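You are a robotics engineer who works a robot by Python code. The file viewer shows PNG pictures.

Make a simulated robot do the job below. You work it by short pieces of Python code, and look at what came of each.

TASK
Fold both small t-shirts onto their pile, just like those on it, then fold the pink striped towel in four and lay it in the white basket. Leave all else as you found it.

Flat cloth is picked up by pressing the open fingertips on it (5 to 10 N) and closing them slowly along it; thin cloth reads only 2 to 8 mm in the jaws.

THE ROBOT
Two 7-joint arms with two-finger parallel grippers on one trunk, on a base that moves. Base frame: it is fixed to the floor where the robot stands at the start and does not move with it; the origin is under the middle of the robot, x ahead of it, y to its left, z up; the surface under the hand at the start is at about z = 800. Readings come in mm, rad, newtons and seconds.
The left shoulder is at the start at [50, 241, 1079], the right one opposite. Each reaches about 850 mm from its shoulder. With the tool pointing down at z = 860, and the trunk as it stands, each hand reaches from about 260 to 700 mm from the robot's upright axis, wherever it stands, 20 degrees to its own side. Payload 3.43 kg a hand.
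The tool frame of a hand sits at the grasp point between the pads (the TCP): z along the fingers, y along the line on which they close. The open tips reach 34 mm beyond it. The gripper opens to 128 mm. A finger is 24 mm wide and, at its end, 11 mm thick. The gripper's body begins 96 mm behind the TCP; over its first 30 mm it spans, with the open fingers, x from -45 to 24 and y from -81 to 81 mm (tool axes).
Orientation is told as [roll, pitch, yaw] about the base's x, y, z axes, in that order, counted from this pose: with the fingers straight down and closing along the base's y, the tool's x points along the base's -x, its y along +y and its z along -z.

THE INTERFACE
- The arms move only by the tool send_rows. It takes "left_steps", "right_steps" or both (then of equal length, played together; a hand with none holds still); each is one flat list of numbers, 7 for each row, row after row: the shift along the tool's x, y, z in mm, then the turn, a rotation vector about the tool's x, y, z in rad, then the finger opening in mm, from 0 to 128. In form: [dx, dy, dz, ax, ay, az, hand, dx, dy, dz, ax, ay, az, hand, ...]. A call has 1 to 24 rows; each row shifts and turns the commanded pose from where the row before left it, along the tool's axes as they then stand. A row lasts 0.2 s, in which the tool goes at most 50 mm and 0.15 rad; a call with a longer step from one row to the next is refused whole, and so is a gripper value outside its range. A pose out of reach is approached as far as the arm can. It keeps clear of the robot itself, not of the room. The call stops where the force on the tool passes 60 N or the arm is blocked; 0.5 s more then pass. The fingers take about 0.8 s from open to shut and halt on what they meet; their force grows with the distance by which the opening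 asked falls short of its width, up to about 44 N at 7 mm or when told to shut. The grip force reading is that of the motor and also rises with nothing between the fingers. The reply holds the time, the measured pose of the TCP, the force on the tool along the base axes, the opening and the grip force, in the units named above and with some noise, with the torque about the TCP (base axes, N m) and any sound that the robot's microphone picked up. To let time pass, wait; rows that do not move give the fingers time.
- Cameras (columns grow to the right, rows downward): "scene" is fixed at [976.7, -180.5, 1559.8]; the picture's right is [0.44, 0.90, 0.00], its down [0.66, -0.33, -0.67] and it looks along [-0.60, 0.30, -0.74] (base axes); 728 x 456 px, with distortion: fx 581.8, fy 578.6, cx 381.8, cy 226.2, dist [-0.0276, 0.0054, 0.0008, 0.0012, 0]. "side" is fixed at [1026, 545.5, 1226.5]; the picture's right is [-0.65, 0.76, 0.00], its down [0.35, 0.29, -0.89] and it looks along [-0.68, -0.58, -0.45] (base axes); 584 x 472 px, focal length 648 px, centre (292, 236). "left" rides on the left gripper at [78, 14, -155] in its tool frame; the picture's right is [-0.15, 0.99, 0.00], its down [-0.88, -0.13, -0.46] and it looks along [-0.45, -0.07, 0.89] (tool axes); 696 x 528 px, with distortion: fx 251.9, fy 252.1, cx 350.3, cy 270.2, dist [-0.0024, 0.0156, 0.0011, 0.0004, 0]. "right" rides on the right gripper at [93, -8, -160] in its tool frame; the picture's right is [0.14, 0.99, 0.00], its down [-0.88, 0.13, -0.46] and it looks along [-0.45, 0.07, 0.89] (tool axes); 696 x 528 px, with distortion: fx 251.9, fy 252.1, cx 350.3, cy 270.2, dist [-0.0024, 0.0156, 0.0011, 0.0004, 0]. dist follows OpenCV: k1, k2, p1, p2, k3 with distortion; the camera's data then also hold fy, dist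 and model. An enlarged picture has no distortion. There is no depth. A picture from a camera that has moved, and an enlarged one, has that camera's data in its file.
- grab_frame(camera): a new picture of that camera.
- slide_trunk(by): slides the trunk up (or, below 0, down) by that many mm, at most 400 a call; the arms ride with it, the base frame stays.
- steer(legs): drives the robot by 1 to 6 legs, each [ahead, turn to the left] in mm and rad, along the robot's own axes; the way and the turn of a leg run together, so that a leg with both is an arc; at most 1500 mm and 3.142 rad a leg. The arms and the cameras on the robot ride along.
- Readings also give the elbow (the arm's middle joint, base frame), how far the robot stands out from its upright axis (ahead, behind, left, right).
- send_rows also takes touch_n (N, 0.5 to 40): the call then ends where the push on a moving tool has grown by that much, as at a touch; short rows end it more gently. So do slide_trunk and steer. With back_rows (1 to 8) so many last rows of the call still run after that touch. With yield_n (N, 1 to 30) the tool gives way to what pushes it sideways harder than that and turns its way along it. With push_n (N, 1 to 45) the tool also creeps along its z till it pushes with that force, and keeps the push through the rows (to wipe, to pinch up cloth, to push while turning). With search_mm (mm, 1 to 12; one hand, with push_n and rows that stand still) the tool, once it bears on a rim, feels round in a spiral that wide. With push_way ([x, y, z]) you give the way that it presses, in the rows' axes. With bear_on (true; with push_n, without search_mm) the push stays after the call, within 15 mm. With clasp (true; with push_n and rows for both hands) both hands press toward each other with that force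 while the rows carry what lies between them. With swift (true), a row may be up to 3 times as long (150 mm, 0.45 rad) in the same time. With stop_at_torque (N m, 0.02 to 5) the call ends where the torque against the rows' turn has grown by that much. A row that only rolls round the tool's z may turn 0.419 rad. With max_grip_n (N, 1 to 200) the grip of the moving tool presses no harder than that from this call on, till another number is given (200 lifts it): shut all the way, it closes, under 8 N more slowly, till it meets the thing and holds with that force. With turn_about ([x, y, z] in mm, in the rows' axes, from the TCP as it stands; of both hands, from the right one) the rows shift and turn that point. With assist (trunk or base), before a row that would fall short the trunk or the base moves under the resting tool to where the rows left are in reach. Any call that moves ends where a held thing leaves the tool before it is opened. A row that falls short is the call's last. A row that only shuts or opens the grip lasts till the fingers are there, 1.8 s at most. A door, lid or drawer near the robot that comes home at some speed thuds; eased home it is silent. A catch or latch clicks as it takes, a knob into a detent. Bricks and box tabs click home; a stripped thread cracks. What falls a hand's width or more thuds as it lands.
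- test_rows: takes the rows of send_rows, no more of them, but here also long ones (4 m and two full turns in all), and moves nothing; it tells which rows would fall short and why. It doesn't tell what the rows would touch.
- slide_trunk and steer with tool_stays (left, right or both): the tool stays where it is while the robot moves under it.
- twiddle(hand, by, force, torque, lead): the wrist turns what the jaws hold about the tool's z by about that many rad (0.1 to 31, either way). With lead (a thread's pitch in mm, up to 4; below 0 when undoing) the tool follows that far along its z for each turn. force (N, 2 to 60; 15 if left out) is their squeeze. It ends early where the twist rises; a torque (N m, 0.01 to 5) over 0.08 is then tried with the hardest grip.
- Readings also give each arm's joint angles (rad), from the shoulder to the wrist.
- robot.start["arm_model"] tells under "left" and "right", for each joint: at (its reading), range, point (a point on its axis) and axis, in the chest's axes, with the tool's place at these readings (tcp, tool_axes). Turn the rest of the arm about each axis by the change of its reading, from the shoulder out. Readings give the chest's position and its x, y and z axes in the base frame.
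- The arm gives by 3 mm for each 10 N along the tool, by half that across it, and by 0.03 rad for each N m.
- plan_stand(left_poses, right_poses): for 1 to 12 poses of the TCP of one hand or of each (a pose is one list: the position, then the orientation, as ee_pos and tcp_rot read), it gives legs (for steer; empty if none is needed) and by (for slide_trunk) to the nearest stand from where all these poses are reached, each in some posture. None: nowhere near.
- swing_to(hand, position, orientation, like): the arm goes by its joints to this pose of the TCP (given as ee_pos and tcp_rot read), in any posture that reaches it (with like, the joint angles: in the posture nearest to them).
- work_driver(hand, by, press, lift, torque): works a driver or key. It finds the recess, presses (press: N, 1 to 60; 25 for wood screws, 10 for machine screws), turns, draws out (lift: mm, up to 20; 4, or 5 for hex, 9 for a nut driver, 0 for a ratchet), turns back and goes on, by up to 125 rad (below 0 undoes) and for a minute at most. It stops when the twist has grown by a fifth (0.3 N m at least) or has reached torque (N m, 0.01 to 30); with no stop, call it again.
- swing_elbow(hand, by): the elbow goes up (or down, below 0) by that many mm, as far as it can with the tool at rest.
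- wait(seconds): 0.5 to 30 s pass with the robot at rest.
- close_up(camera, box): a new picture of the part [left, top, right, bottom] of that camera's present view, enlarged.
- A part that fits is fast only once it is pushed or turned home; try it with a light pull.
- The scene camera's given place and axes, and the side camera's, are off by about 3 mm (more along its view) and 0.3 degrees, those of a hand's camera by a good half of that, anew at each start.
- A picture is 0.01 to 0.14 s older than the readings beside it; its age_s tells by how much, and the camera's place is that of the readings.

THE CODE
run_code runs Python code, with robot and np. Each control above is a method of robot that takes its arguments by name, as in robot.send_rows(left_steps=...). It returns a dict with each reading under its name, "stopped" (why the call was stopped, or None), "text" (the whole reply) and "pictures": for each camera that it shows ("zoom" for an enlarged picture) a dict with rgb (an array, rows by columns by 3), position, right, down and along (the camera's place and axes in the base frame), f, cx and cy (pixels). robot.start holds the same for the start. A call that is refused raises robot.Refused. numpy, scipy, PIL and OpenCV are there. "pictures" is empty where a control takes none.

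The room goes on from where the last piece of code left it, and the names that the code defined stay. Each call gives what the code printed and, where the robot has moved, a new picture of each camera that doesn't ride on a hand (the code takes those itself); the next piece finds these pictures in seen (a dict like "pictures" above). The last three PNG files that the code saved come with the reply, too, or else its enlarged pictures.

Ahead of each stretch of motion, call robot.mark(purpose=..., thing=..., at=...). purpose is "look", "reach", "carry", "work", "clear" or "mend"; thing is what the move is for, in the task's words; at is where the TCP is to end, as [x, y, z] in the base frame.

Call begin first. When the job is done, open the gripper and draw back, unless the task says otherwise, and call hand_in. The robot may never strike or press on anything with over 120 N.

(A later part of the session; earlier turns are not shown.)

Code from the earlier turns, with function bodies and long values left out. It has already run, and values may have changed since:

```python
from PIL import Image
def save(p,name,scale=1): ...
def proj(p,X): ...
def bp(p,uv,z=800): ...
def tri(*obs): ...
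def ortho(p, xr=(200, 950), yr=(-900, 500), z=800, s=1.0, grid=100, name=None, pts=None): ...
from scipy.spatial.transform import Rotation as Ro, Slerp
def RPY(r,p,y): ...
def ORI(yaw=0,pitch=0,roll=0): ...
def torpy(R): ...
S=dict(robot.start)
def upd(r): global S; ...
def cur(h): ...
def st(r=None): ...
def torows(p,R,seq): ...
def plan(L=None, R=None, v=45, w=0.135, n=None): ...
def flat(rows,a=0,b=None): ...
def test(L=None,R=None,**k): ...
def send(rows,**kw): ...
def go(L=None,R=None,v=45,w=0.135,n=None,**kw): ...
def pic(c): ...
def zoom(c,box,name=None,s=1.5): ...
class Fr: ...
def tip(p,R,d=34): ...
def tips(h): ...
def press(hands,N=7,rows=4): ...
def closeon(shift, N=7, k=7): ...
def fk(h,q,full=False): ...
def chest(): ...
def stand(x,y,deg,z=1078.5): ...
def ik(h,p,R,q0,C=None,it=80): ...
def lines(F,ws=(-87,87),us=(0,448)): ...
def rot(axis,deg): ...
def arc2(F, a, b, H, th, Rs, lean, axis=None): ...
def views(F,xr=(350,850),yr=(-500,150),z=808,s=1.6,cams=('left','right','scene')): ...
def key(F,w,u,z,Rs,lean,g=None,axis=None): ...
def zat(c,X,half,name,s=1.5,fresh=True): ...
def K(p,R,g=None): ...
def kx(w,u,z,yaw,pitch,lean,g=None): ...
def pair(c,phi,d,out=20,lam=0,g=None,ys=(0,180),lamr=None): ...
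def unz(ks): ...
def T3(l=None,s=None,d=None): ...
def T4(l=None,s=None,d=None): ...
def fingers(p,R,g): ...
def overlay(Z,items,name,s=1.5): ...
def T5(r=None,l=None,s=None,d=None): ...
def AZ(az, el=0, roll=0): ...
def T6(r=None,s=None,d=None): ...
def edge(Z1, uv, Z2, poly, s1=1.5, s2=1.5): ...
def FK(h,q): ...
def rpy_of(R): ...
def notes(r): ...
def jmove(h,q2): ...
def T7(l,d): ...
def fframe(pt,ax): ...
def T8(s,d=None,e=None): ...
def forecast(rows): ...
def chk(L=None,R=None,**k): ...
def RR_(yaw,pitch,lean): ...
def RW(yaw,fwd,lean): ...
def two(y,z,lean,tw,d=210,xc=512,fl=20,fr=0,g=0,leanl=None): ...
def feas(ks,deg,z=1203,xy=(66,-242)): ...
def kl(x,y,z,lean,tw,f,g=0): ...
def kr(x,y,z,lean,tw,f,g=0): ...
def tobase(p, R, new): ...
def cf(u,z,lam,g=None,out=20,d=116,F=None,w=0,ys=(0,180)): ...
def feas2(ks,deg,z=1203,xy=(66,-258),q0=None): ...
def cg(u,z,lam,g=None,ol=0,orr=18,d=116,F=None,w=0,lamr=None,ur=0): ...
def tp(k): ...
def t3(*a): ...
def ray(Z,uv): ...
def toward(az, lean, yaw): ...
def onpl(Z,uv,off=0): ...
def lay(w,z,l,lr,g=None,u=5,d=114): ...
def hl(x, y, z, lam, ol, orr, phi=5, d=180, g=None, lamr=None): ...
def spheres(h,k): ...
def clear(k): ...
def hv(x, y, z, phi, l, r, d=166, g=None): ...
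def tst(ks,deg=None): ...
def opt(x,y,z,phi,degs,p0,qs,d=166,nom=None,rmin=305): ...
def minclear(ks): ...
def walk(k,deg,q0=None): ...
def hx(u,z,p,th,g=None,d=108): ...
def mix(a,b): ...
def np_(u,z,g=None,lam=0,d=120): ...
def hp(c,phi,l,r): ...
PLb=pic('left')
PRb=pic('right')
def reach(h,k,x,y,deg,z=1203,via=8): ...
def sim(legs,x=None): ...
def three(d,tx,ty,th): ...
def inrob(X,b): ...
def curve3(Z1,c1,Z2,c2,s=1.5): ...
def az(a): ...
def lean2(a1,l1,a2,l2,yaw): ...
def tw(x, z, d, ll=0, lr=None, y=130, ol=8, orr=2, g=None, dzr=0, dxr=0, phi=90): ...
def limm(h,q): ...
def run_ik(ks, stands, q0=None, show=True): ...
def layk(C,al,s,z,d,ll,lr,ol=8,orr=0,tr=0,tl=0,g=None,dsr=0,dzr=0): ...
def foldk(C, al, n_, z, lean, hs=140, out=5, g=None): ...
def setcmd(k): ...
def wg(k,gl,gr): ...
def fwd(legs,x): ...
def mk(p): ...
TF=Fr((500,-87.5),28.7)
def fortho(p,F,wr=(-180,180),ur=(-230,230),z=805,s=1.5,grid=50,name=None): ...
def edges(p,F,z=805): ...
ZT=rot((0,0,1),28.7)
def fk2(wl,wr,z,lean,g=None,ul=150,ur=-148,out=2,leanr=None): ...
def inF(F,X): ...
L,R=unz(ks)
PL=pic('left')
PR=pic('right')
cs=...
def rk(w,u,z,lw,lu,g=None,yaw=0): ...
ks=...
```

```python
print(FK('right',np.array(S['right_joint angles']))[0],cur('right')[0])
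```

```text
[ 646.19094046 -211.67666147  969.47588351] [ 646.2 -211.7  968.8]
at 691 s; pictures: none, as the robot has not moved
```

```python
def ik1(h,ks,stands,q0=None):
    q=np.array(S[h+'_joint angles'] if q0 is None else q0,float);o=[];p0,R0=fk(h,q)
    for k,s in zip(ks,stands):
        c2,A2=stand(*s);p1=A2.T@(k[0]-c2);R1=A2.T@k[1];rv=Ro.from_matrix(R0.T@R1).as_rotvec()
        for t in np.linspace(.125,1,8): q,e1,e2=ik(h,p0+(p1-p0)*t,R0@Ro.from_rotvec(rv*t).as_matrix(),q,(np.zeros(3),np.eye(3)),it=25)
        p0,R0=p1,R1;m,i=limm(h,q);o.append('%d/%.2fj%d e%.1f'%(e1+e2*300,m,i,q[3]))
    return ' | '.join(o)
print(S['right_joint angles'],ZT.round(2),TF(68,-175,808))
for hd in (23,33):
    for lw,lu in [(15,0),(20,-12),(20,10),(10,20)]:
        ks=[rk(68,-175,808,10,10),rk(70,0,985,15,0),rk(76,160,835,lw,lu),rk(68,15,812,32,0)]
        print(hd,lw,lu,ik1('right',ks,[(66.7,-257,hd,1205)]*4))
```

```text
[1.737, 0.606, -1.841, 1.473, -1.464, 1.309, -0.824] [[ 0.88 -0.48  0.  ]
 [ 0.48  0.88  0.  ]
 [ 0.    0.    1.  ]] [ 643.68505118 -208.34538082  808.        ]
23 15 0 399/0.11j6 e0.4 | 271/0.12j6 e0.4 | 314/0.14j6 e0.4 | 250/0.12j6 e0.4
23 20 -12 399/0.11j6 e0.4 | 271/0.12j6 e0.4 | 290/0.14j6 e0.4 | 250/0.12j6 e0.4
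23 20 10 399/0.11j6 e0.4 | 271/0.12j6 e0.4 | 313/0.14j6 e0.4 | 250/0.12j6 e0.4
23 10 20 399/0.11j6 e0.4 | 271/0.12j6 e0.4 | 362/0.14j6 e0.4 | 251/0.12j6 e0.4
33 15 0 367/0.11j6 e0.4 | 244/0.11j6 e0.4 | 272/0.14j6 e0.4 | 207/0.12j6 e0.4
33 20 -12 367/0.11j6 e0.4 | 244/0.11j6 e0.4 | 247/0.14j6 e0.4 | 207/0.12j6 e0.4
33 20 10 367/0.11j6 e0.4 | 244/0.11j6 e0.4 | 271/0.14j6 e0.4 | 207/0.12j6 e0.4
33 10 20 367/0.11j6 e0.4 | 244/0.11j6 e0.4 | 323/0.14j6 e0.4 | 208/0.12j6 e0.4
at 691 s; pictures: none, as the robot has not moved
```

```python
R0=np.diag([-1.,1,-1])
for h in('left','right'): print(np.abs(cur(h)[1]-FK(h,np.array(S[h+'_joint angles']))[1]).max())
import types
used=set()
for nm,f in list(globals().items()):
    if isinstance(f,types.FunctionType) and f.__globals__ is globals():
        def names(c):
            s=set(c.co_names)
            for k_ in c.co_consts:
                if isinstance(k_,types.CodeType): s|=names(k_)
            return s
        used|={n for n in names(f.__code__) if n in globals() and not callable(globals()[n]) and not isinstance(globals()[n],types.ModuleType)}
print(sorted(used))
for hd in (23,33):
    for lw,lu in [(15,0),(20,-12),(20,10),(10,20)]:
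        ks=[rk(68,-175,808,10,10),rk(70,0,985,15,0),rk(76,160,835,lw,lu),rk(68,15,812,32,0)]
        print(hd,lw,lu,ik1('right',ks,[(66.7,-257,hd,1205)]*4))
```

```text
0.001584772777254051
0.0005751643956494745
['AM', 'G', 'P', 'R0', 'RG', 'S', 'S2', 'ZT', 'Za', 'Zb', 'Zc', 'Zd', 'Zd3', 'Ze', 'Zl', 'Zs', 'Zs3', 'c0', 'c_', 'd', 'nn', 'pa', 'pt_', 'robot', 'u', 'x', 'x0']
23 15 0 0/0.58j7 e1.5 | 0/0.62j2 e1.5 | 0/0.05j2 e0.9 | 0/0.41j3 e1.6
23 20 -12 0/0.58j7 e1.5 | 0/0.62j2 e1.5 | 37/0.02j2 e0.9 | 0/0.27j5 e1.6
23 20 10 0/0.58j7 e1.5 | 0/0.62j2 e1.5 | 0/0.24j2 e1.2 | 0/0.44j3 e1.6
23 10 20 0/0.58j7 e1.5 | 0/0.62j2 e1.5 | 0/0.34j2 e1.1 | 0/0.46j3 e1.6
33 15 0 0/0.62j3 e1.7 | 0/0.64j6 e1.7 | 0/0.32j2 e1.1 | 0/0.40j3 e1.8
33 20 -12 0/0.62j3 e1.7 | 0/0.64j6 e1.7 | 0/0.13j2 e1.0 | 0/0.37j3 e1.8
33 20 10 0/0.62j3 e1.7 | 0/0.64j6 e1.7 | 0/0.48j2 e1.4 | 0/0.44j3 e1.8
33 10 20 0/0.62j3 e1.7 | 0/0.64j6 e1.7 | 0/0.60j2 e1.3 | 0/0.47j3 e1.8
at 691 s; pictures: none, as the robot has not moved
```

```python
for lw,lu in [(10,8),(10,12),(12,8),(8,12)]:
    print(lw,lu,ik1('right',[rk(72,-173,812,lw,10),rk(72,0,985,lw,10),rk(78,160,835,lw,lu)],[(66.7,-257,23,1205)]*3))
kR=[rk(72,-180,880,8,9,42,yaw=-15),rk(72,-173,814,10,10,42)]
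RLr=toward(50,10,100)
kL=[K((350,190,1000),ZT@RW(85,0,0),36),K((260,225,1020),RLr,36)]
mc=minclear([(cur('left'),cur('right'))]+list(zip(kL,kR)));print(mc)
if chk(kL,kR,v=42) and min(mc)>10:
    robot.mark(purpose='reach',thing='pink striped towel, right end',at=[float(v) for v in kR[-1][0]])
    r=go(kL,kR,v=42);st()
Zr=zat('right',TF(72,-173,810),130,'r.png');Zi=zoom('side',[0,190,140,310],'ti.png')
```

```text
10 8 0/0.58j7 e1.5 | 0/0.71j2 e1.5 | 0/0.14j2 e0.9
10 12 0/0.58j7 e1.5 | 0/0.71j2 e1.5 | 0/0.21j2 e1.0
12 8 0/0.62j7 e1.5 | 0/0.73j2 e1.5 | 0/0.16j2 e0.9
8 12 0/0.53j7 e1.4 | 0/0.70j2 e1.4 | 0/0.19j2 e0.9
[122.0, 361.0]
13 rows; every row is in reach
   left lowest elbow (0, array([ 193.,  242., 1205.])) limit margin (np.float64(0.28), 'j4', 12) q end [ 1.71  1.44 -1.43  2.23 -1.55  1.73 -1.02]
   right lowest elbow (12, array([ 509., -524., 1179.])) limit margin (np.float64(0.58), 'j7', 12) q end [ 1.47  0.67 -1.85  1.46 -1.59  0.98 -2.43]
t 694.5 stop None base [64.3, -259.6, 0.401] chest [66.8, -256.8, 1201.5]
  left [ 256.5  221.7 1053.7] rpy [ -7.4  -6.1 100.2] F [-1.   0.2 -0.7] w 35.6 gf 0.1 elb [-44.0, 289.0, 1214.0] q [ 1.71  1.44 -1.41  2.22 -1.53  1.75 -1.03]
  right [ 643.3 -212.6  847.3] rpy [10.4 -9.6 26.6] F [0.1 1.9 1.1] w 47.5 gf 0.0 elb [509.1, -526.0, 1175.0] q [ 1.49  0.68 -1.85  1.47 -1.58  0.99 -2.42]
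at 694 s; pictures: scene, side, r.png, ti.png
```

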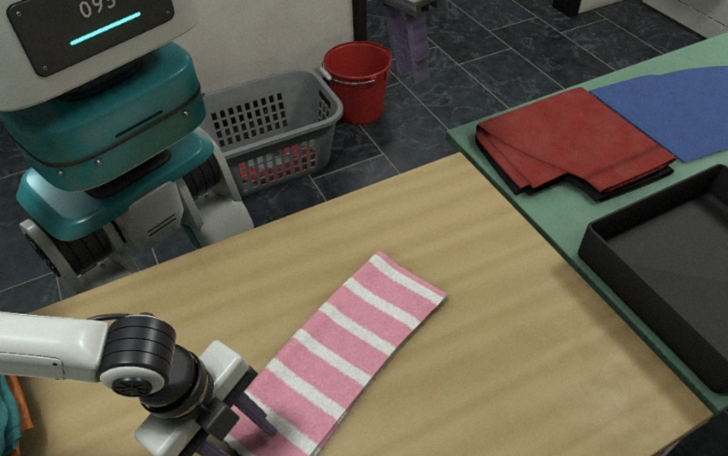

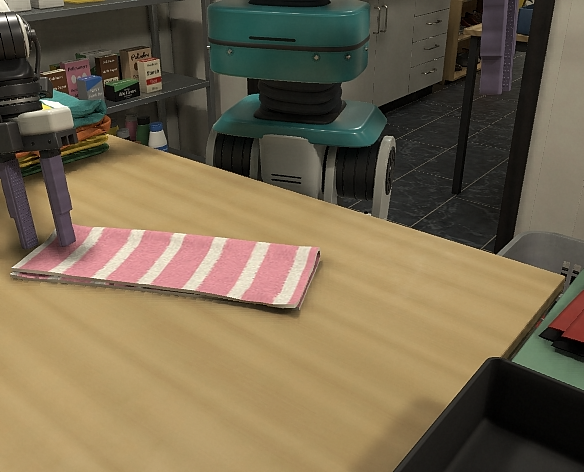

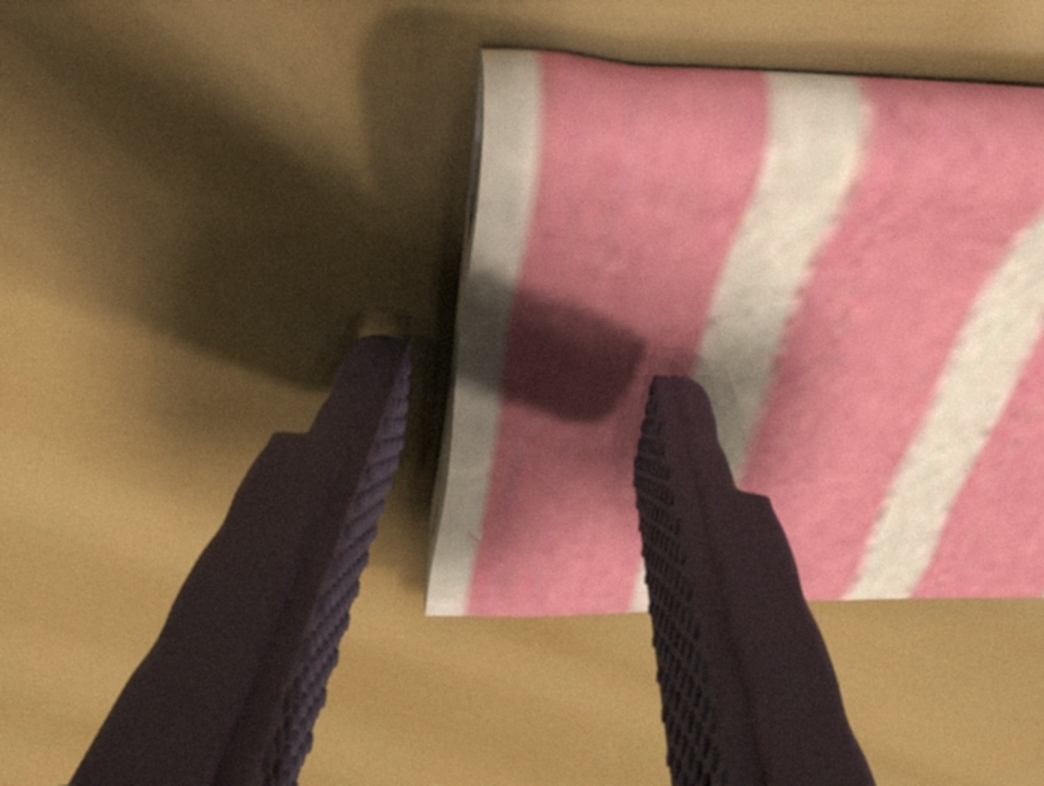

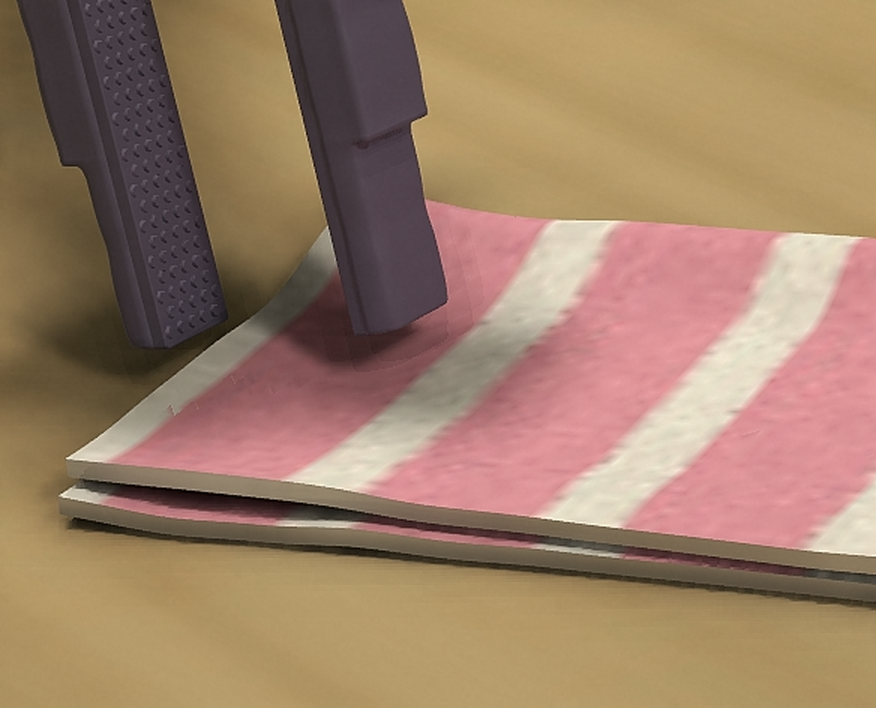

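```python
r=press(['right'],8,6);print(inF(TF,tips('right')),S['right_ft_force'],S['right_grip_width'])
r=closeon({'right':14},8,k=8);st();print(inF(TF,tips('right')))
Zr=zat('right',TF(72,-165,810),130,'r.png');Zi=zoom('side',[0,190,140,310],'ti.png');zat('scene',TF(30,-165,815),45,'ts.png')
```

```text
[  72.8 -172.   807.6] [-1.4, -1.0, 7.4] 42.2
t 698.0 stop None base [64.3, -259.6, 0.401] chest [66.4, -257.1, 1201.5]
  left [ 256.2  221.5 1054. ] rpy [ -7.4  -6.1 100.2] F [-1.9  0.7 -0.5] w 35.6 gf 0.1 elb [-44.0, 289.0, 1214.0] q [ 1.71  1.43 -1.41  2.22 -1.53  1.75 -1.03]
  right [ 638.4 -197.3  840. ] rpy [10.3 -9.7 26.6] F [ 1.8 -0.4  6.3] w 8.6 gf 25.6 elb [511.0, -513.0, 1170.0] q [ 1.47  0.63 -1.85  1.45 -1.6   0.98 -2.39]
[  74.5 -156.9  807. ]
at 698 s; pictures: scene, side, r.png, ti.png, ts.png
```

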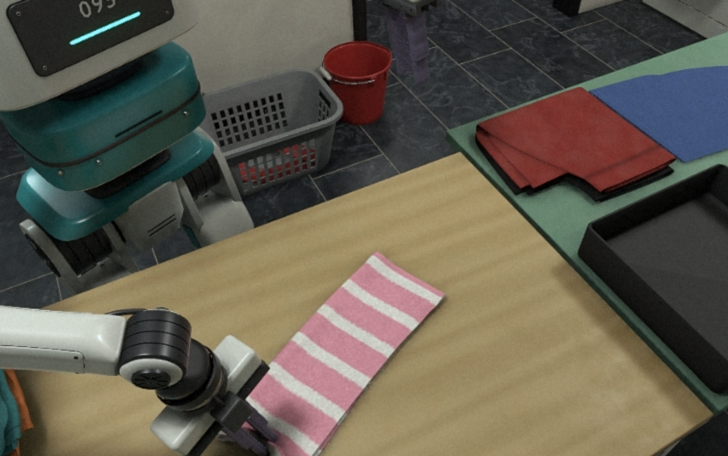

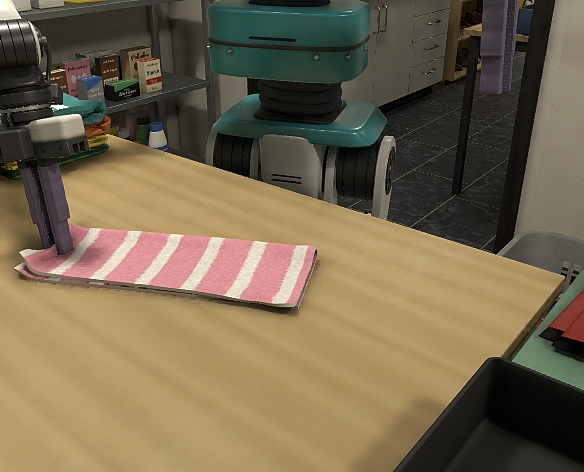

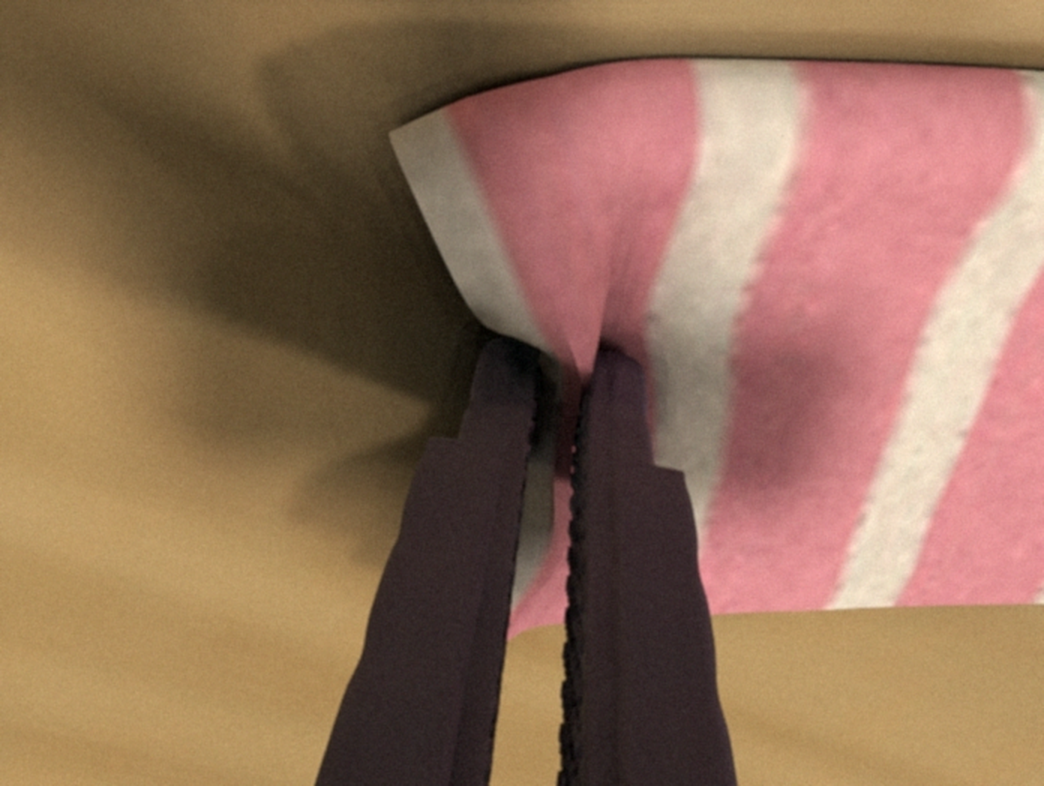

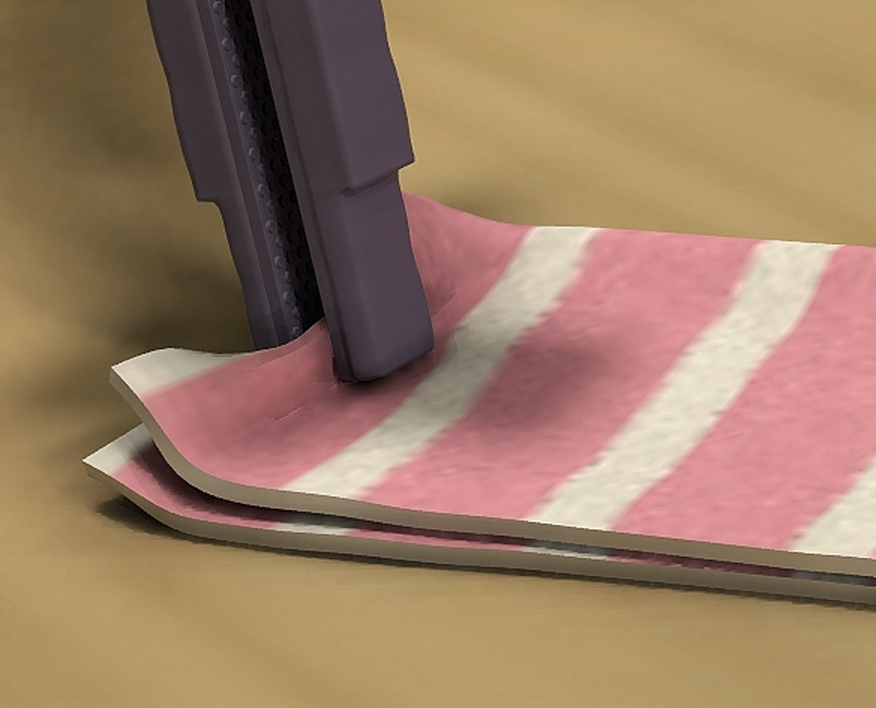

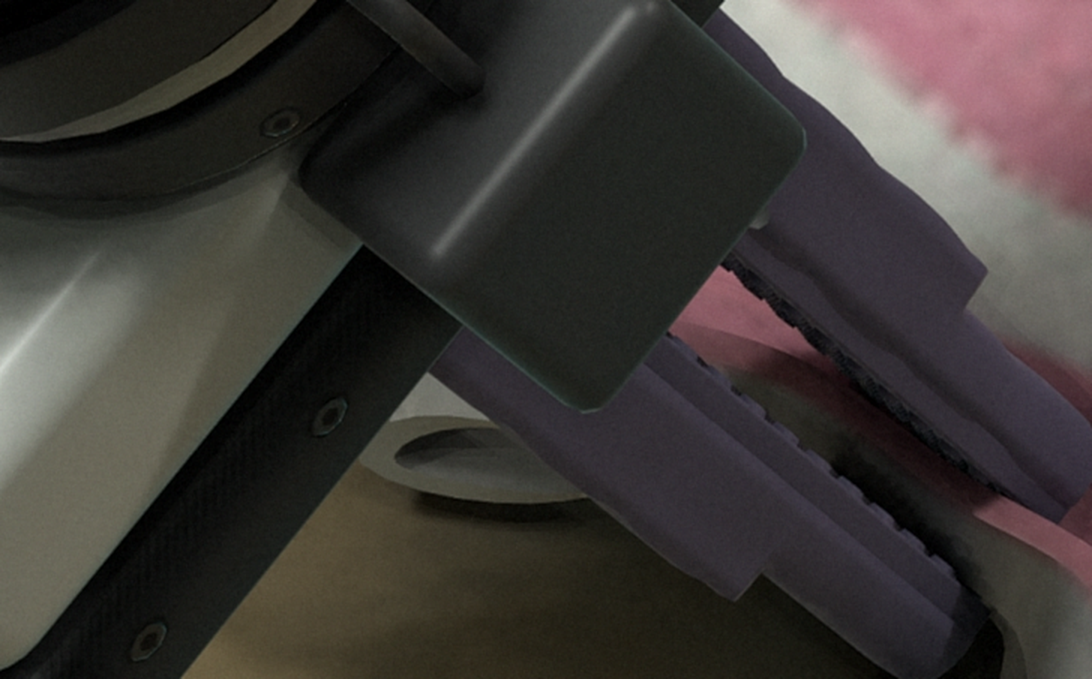

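```python
ks=[rk(74,-146,855,10,8),rk(74,-112,915,10,6)]
robot.mark(purpose='work',thing='pink striped towel, second fold',at=[float(v) for v in TF(76,130,872)])
if chk(None,ks,v=24):
    r=go(None,ks,v=24);st()
Zr=zat('right',TF(72,-112,870),200,'r.png');Zi=zoom('side',[0,130,220,310],'ti.png');Zs=zoom('scene',[150,270,450,456],'ts.png')
```

```text
6 rows; every row is in reach
   right lowest elbow (0, array([ 512., -512., 1179.])) limit margin (np.float64(0.64), 'j7', 0) q end [ 1.68  0.54 -1.8   1.54 -1.54  1.21 -2.23]
t 699.7 stop None base [64.3, -259.6, 0.401] chest [66.9, -256.9, 1201.5]
  left [ 256.8  221.5 1053.9] rpy [ -7.4  -6.2 100.2] F [-2.3  0.4  0. ] w 35.6 gf 0.1 elb [-44.0, 289.0, 1214.0] q [ 1.71  1.43 -1.4   2.22 -1.53  1.75 -1.03]
  right [ 613.6 -155.6  944.6] rpy [ 6.1 -9.9 27.6] F [ 0.4  0.7 -0.7] w 7.9 gf 22.7 elb [516.0, -484.0, 1223.0] q [ 1.66  0.54 -1.78  1.54 -1.56  1.22 -2.22]
at 700 s; pictures: scene, side, r.png, ti.png, ts.png
```

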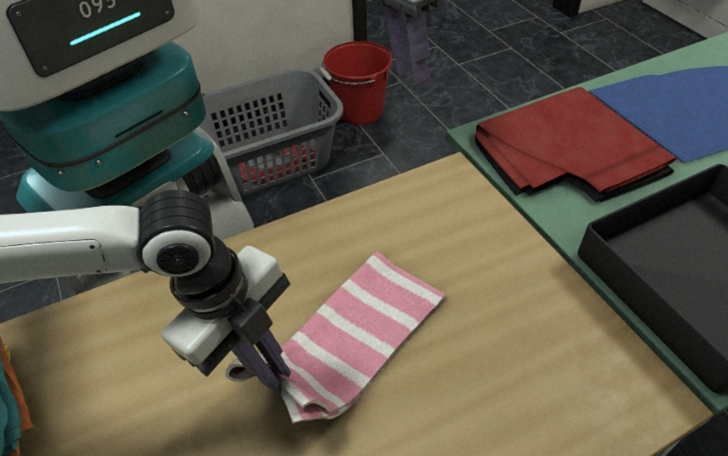

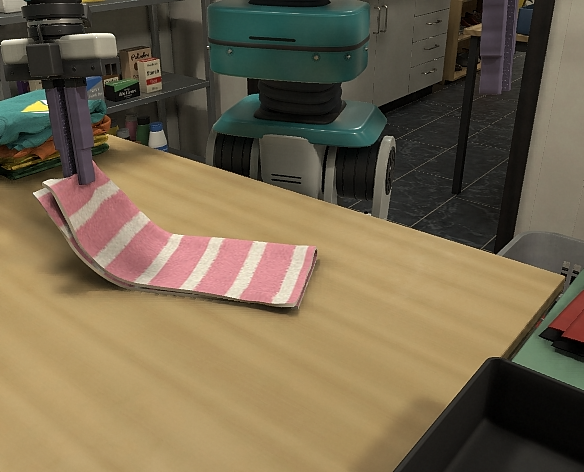

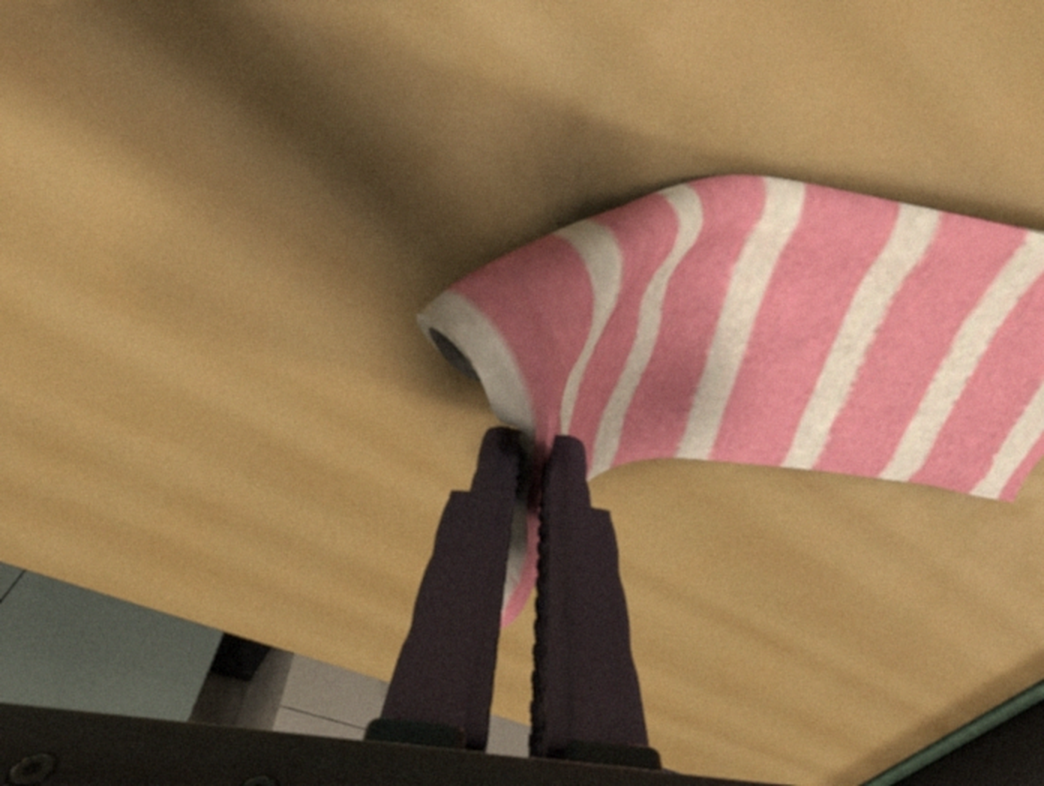

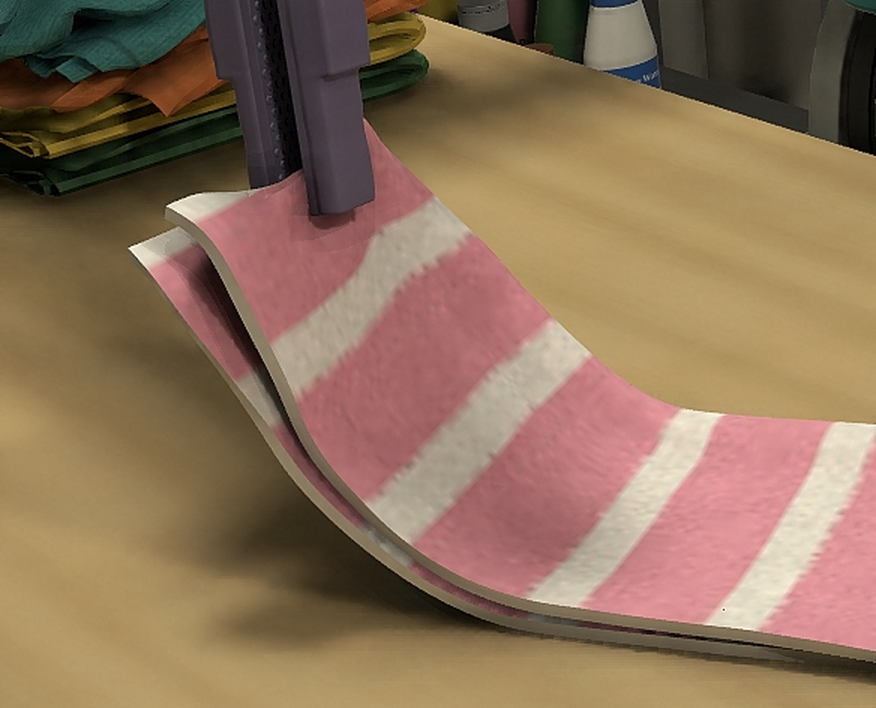

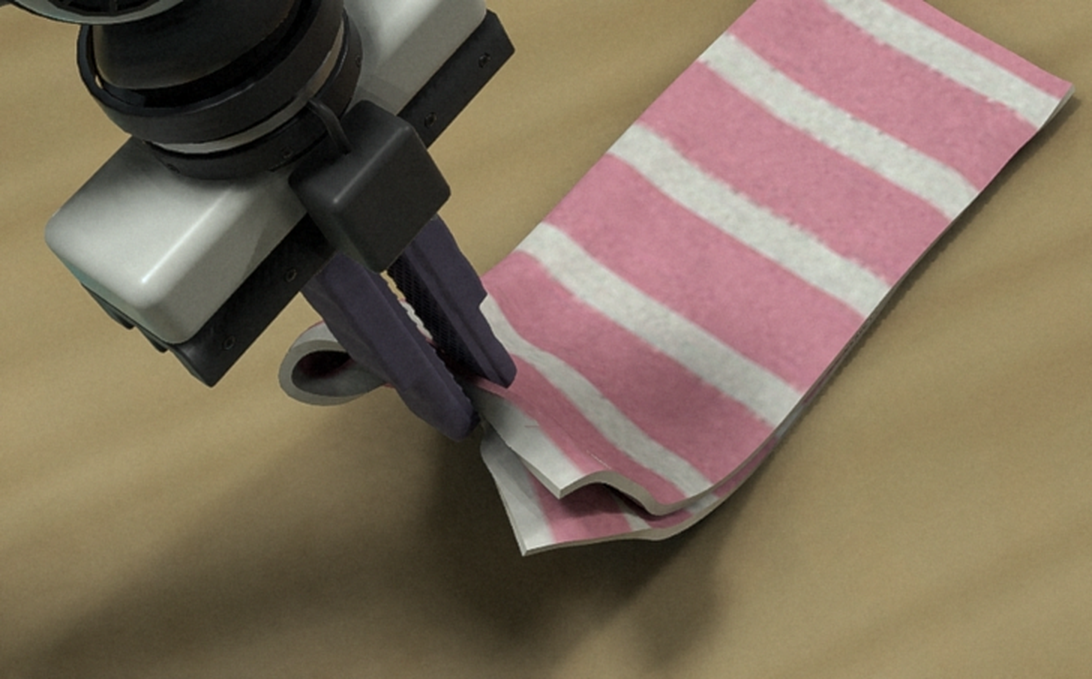

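```python
ks=[rk(73,-50,962,10,4),rk(74,25,968,10,4),rk(76,85,925,10,6),rk(77,120,870,10,8)]
if chk(None,ks,v=26):
    r=go(None,ks,v=26);st();print(inF(TF,tips('right')))
Zi=zoom('side',[130,170,370,330],'ti.png');Zs=zoom('scene',[240,200,500,420],'ts.png')
PR=pic('right');fortho(PR,TF,wr=(-60,200),ur=(-80,240),z=815,s=2.5,name='r.png')
pass
```

```text
13 rows; every row is in reach
   right lowest elbow (12, array([ 470., -295., 1191.])) limit margin (np.float64(0.31), 'j2', 12) q end [ 1.55 -0.09 -1.79  1.09 -1.58  1.17 -2.02]
t 702.8 stop None base [64.3, -259.6, 0.401] chest [66.8, -256.8, 1201.1]
  left [ 256.7  221.7 1053.9] rpy [ -7.4  -6.2 100.2] F [-2.3 -0.2  0. ] w 35.6 gf 0.1 elb [-44.0, 289.0, 1213.0] q [ 1.72  1.43 -1.4   2.22 -1.53  1.75 -1.03]
  right [507.   47.9 902.3] rpy [ 7.7 -9.8 27.4] F [ 1.6 -0.2  0.2] w 7.9 gf 22.9 elb [469.0, -293.0, 1191.0] q [ 1.55 -0.1  -1.79  1.08 -1.58  1.17 -2.02]
[ 77.  119.8 869.1]
at 703 s; pictures: scene, side, ti.png, ts.png, r.png
```

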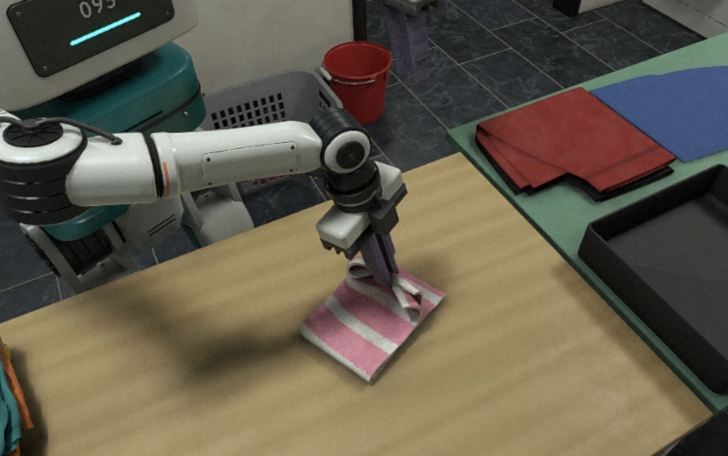

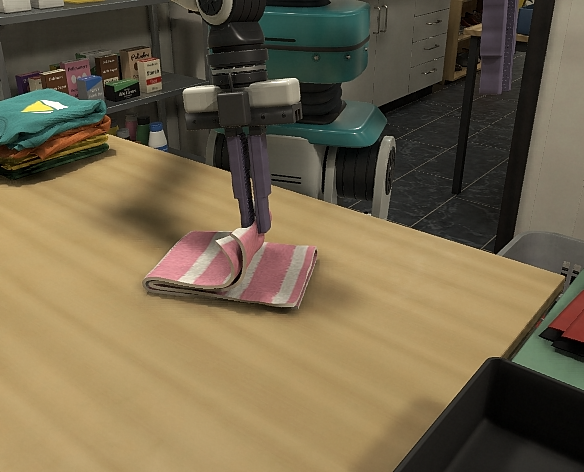

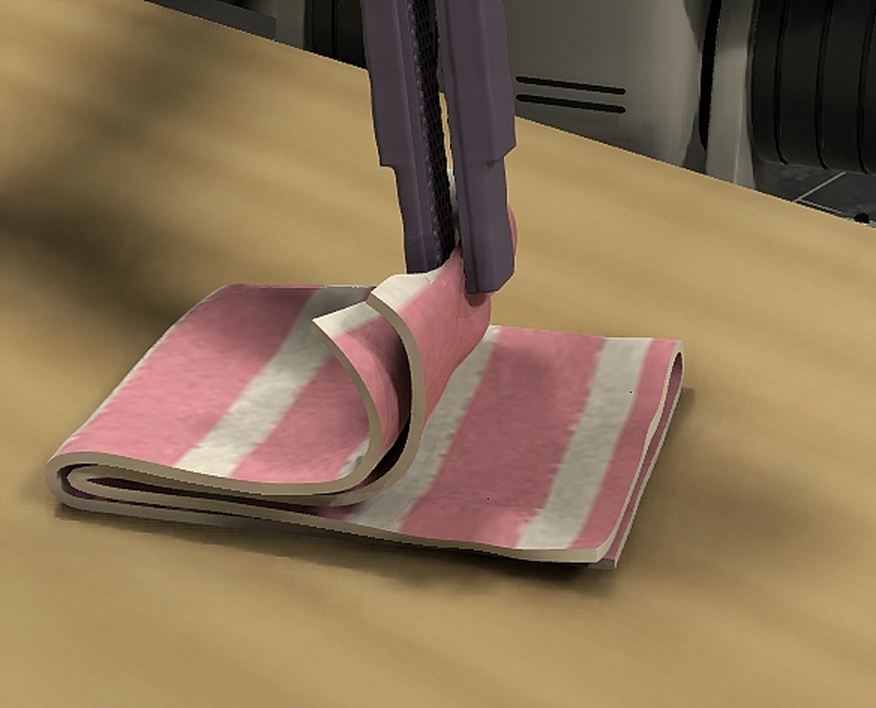

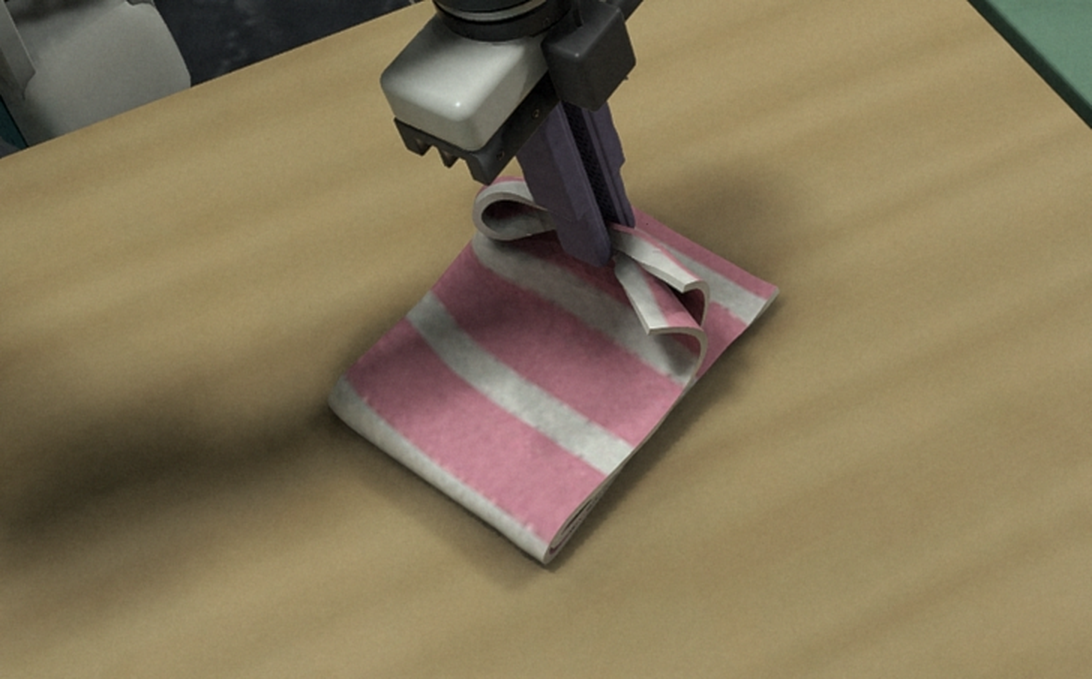

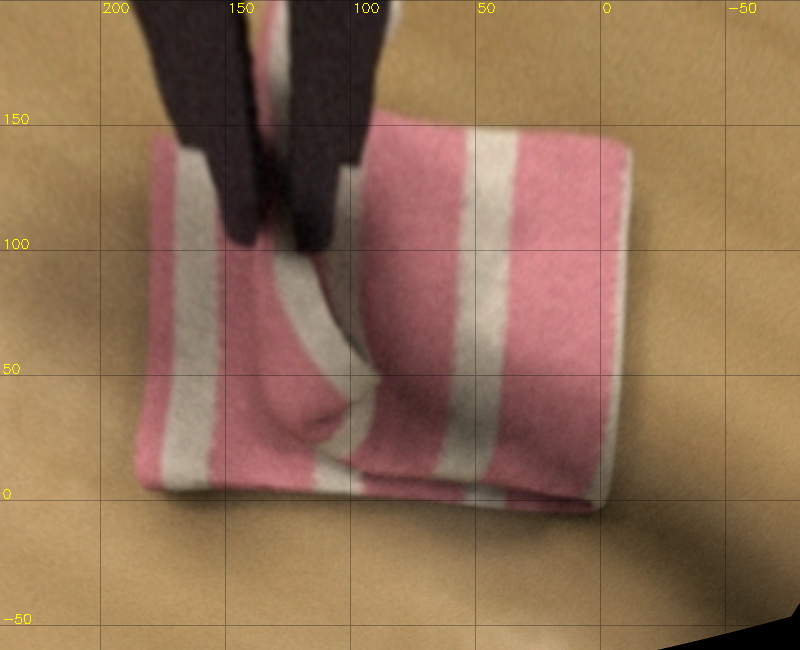

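```python
ks=[rk(78,144,847,10,8)]
if chk(None,ks,v=14):
    r=go(None,ks,v=14);st();print(inF(TF,tips('right')))
Zi=zoom('side',[130,170,370,330],'ti.png');Zs=zoom('scene',[240,200,500,420],'ts.png')
PR=pic('right');fortho(PR,TF,wr=(-60,200),ur=(-80,240),z=828,s=2.5,name='r.png')
pass
```

```text
3 rows; every row is in reach
   right lowest elbow (2, array([ 453., -272., 1175.])) limit margin (np.float64(0.21), 'j2', 2) q end [ 1.5  -0.19 -1.81  0.97 -1.6   1.14 -2.04]
t 703.9 stop None base [64.3, -259.6, 0.401] chest [66.7, -256.6, 1201.1]
  left [ 256.5  221.9 1053.8] rpy [ -7.4  -6.1 100.2] F [-2.3  0.   0. ] w 35.6 gf 0.0 elb [-44.0, 289.0, 1213.0] q [ 1.72  1.43 -1.4   2.22 -1.53  1.75 -1.03]
  right [496.2  68.9 879.7] rpy [ 8.4 -9.9 27.3] F [ 0.9 -0.2  2.2] w 7.9 gf 23.0 elb [454.0, -273.0, 1175.0] q [ 1.5  -0.18 -1.8   0.98 -1.6   1.14 -2.04]
[ 77.7 143.8 846.6]
at 704 s; pictures: scene, side, ti.png, ts.png, r.png
```

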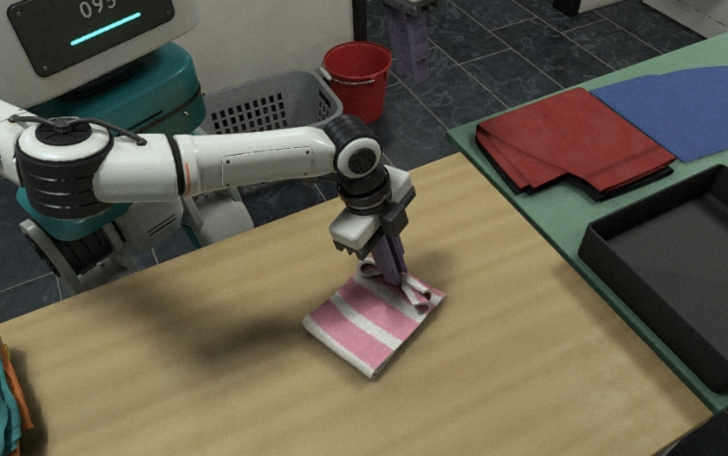

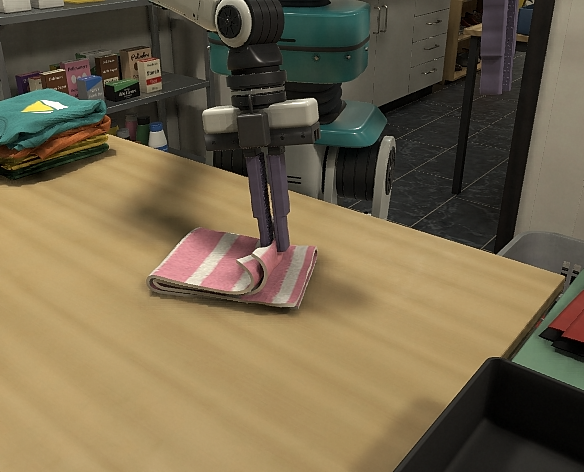

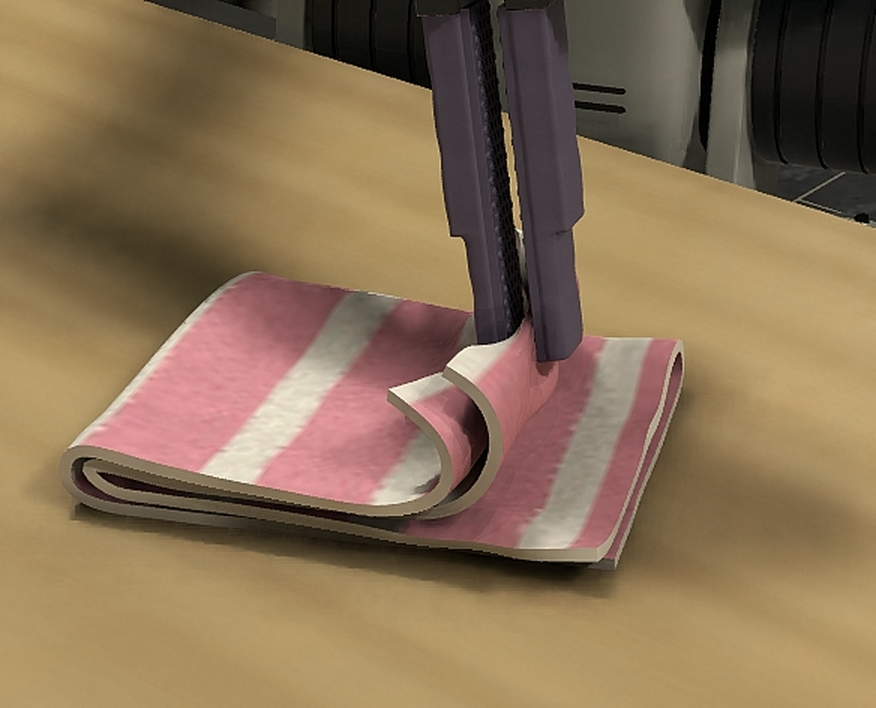

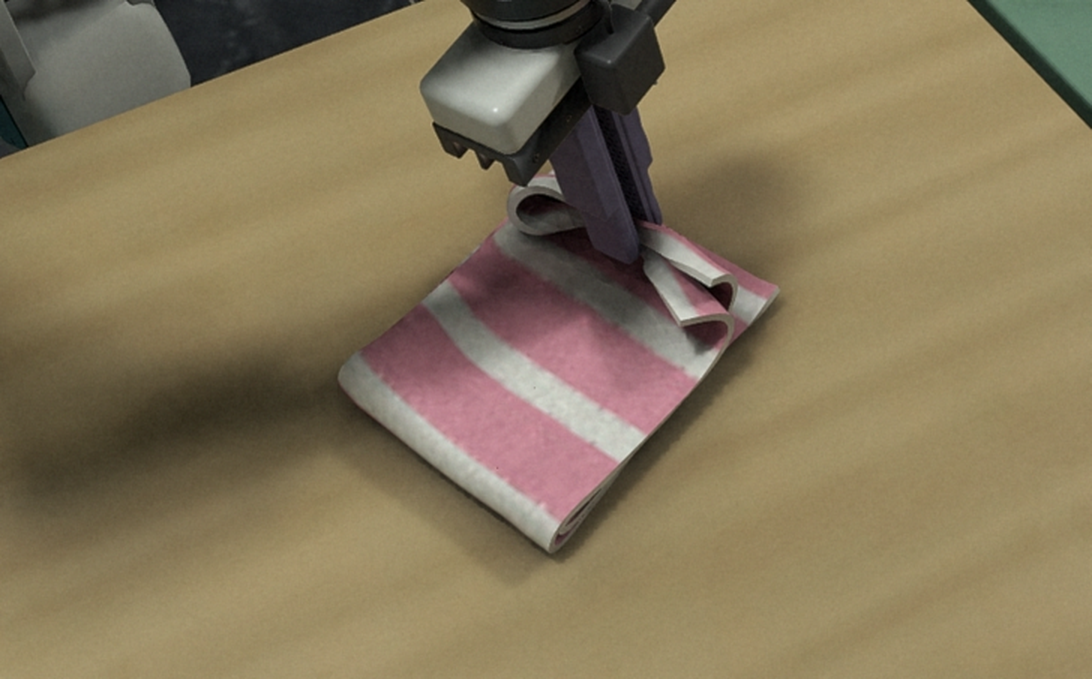

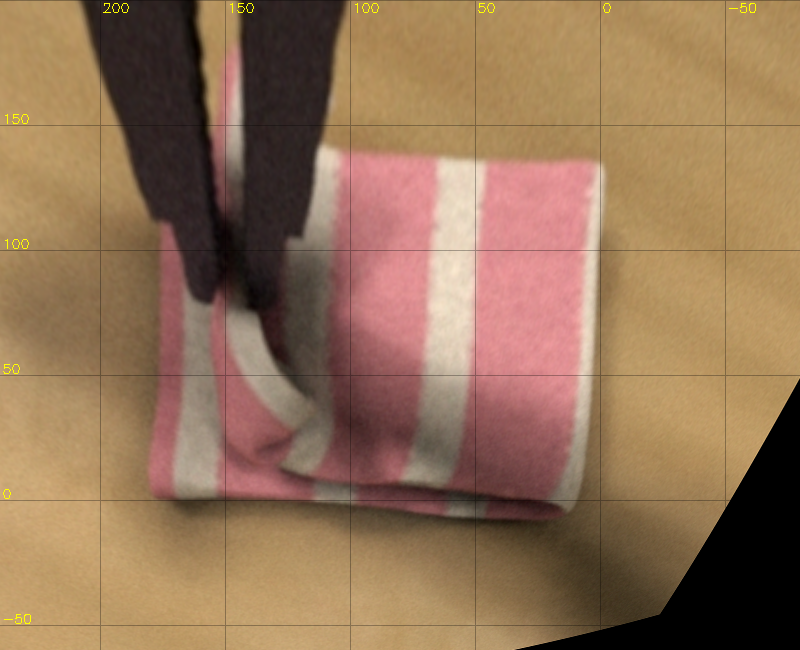

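```python
ks=[rk(78,151,847,10,10,30),rk(78,178,847,12,16,30),rk(76,180,880,14,16,34),rk(60,70,940,22,4,56)]
robot.mark(purpose='clear',thing='pink striped towel',at=[float(v) for v in ks[-1][0]])
if chk(None,ks,v=35,n=[3,2,1,0]):
    r=go(None,ks,v=35,n=[3,2,1,0]);st()
Zi=zoom('side',[130,190,350,330],'ti.png');Zs=zoom('scene',[260,220,490,400],'ts.png')
PR=pic('right');fortho(PR,TF,wr=(-60,200),ur=(-80,240),z=826,s=2.5,name='r.png')
pass
```

```text
10 rows; every row is in reach
   right lowest elbow (4, array([ 457., -278., 1166.])) limit margin (np.float64(0.22), 'j2', 0) q end [ 1.77  0.09 -1.84  1.57 -1.75  1.19 -1.69]
t 706.4 stop None base [64.3, -259.6, 0.401] chest [66.9, -256.9, 1201.7]
  left [ 256.6  221.6 1053.8] rpy [ -7.4  -6.1 100.2] F [-2.6  0.1  0.5] w 35.6 gf 0.2 elb [-44.0, 289.0, 1214.0] q [ 1.71  1.44 -1.41  2.22 -1.53  1.75 -1.03]
  right [509.   -6.  972.2] rpy [  4.6 -21.9  27. ] F [-1.2  1.6 -1. ] w 56.4 gf 0.1 elb [492.0, -350.0, 1261.0] q [ 1.78  0.1  -1.85  1.57 -1.74  1.18 -1.69]
at 706 s; pictures: scene, side, ti.png, ts.png, r.png
```

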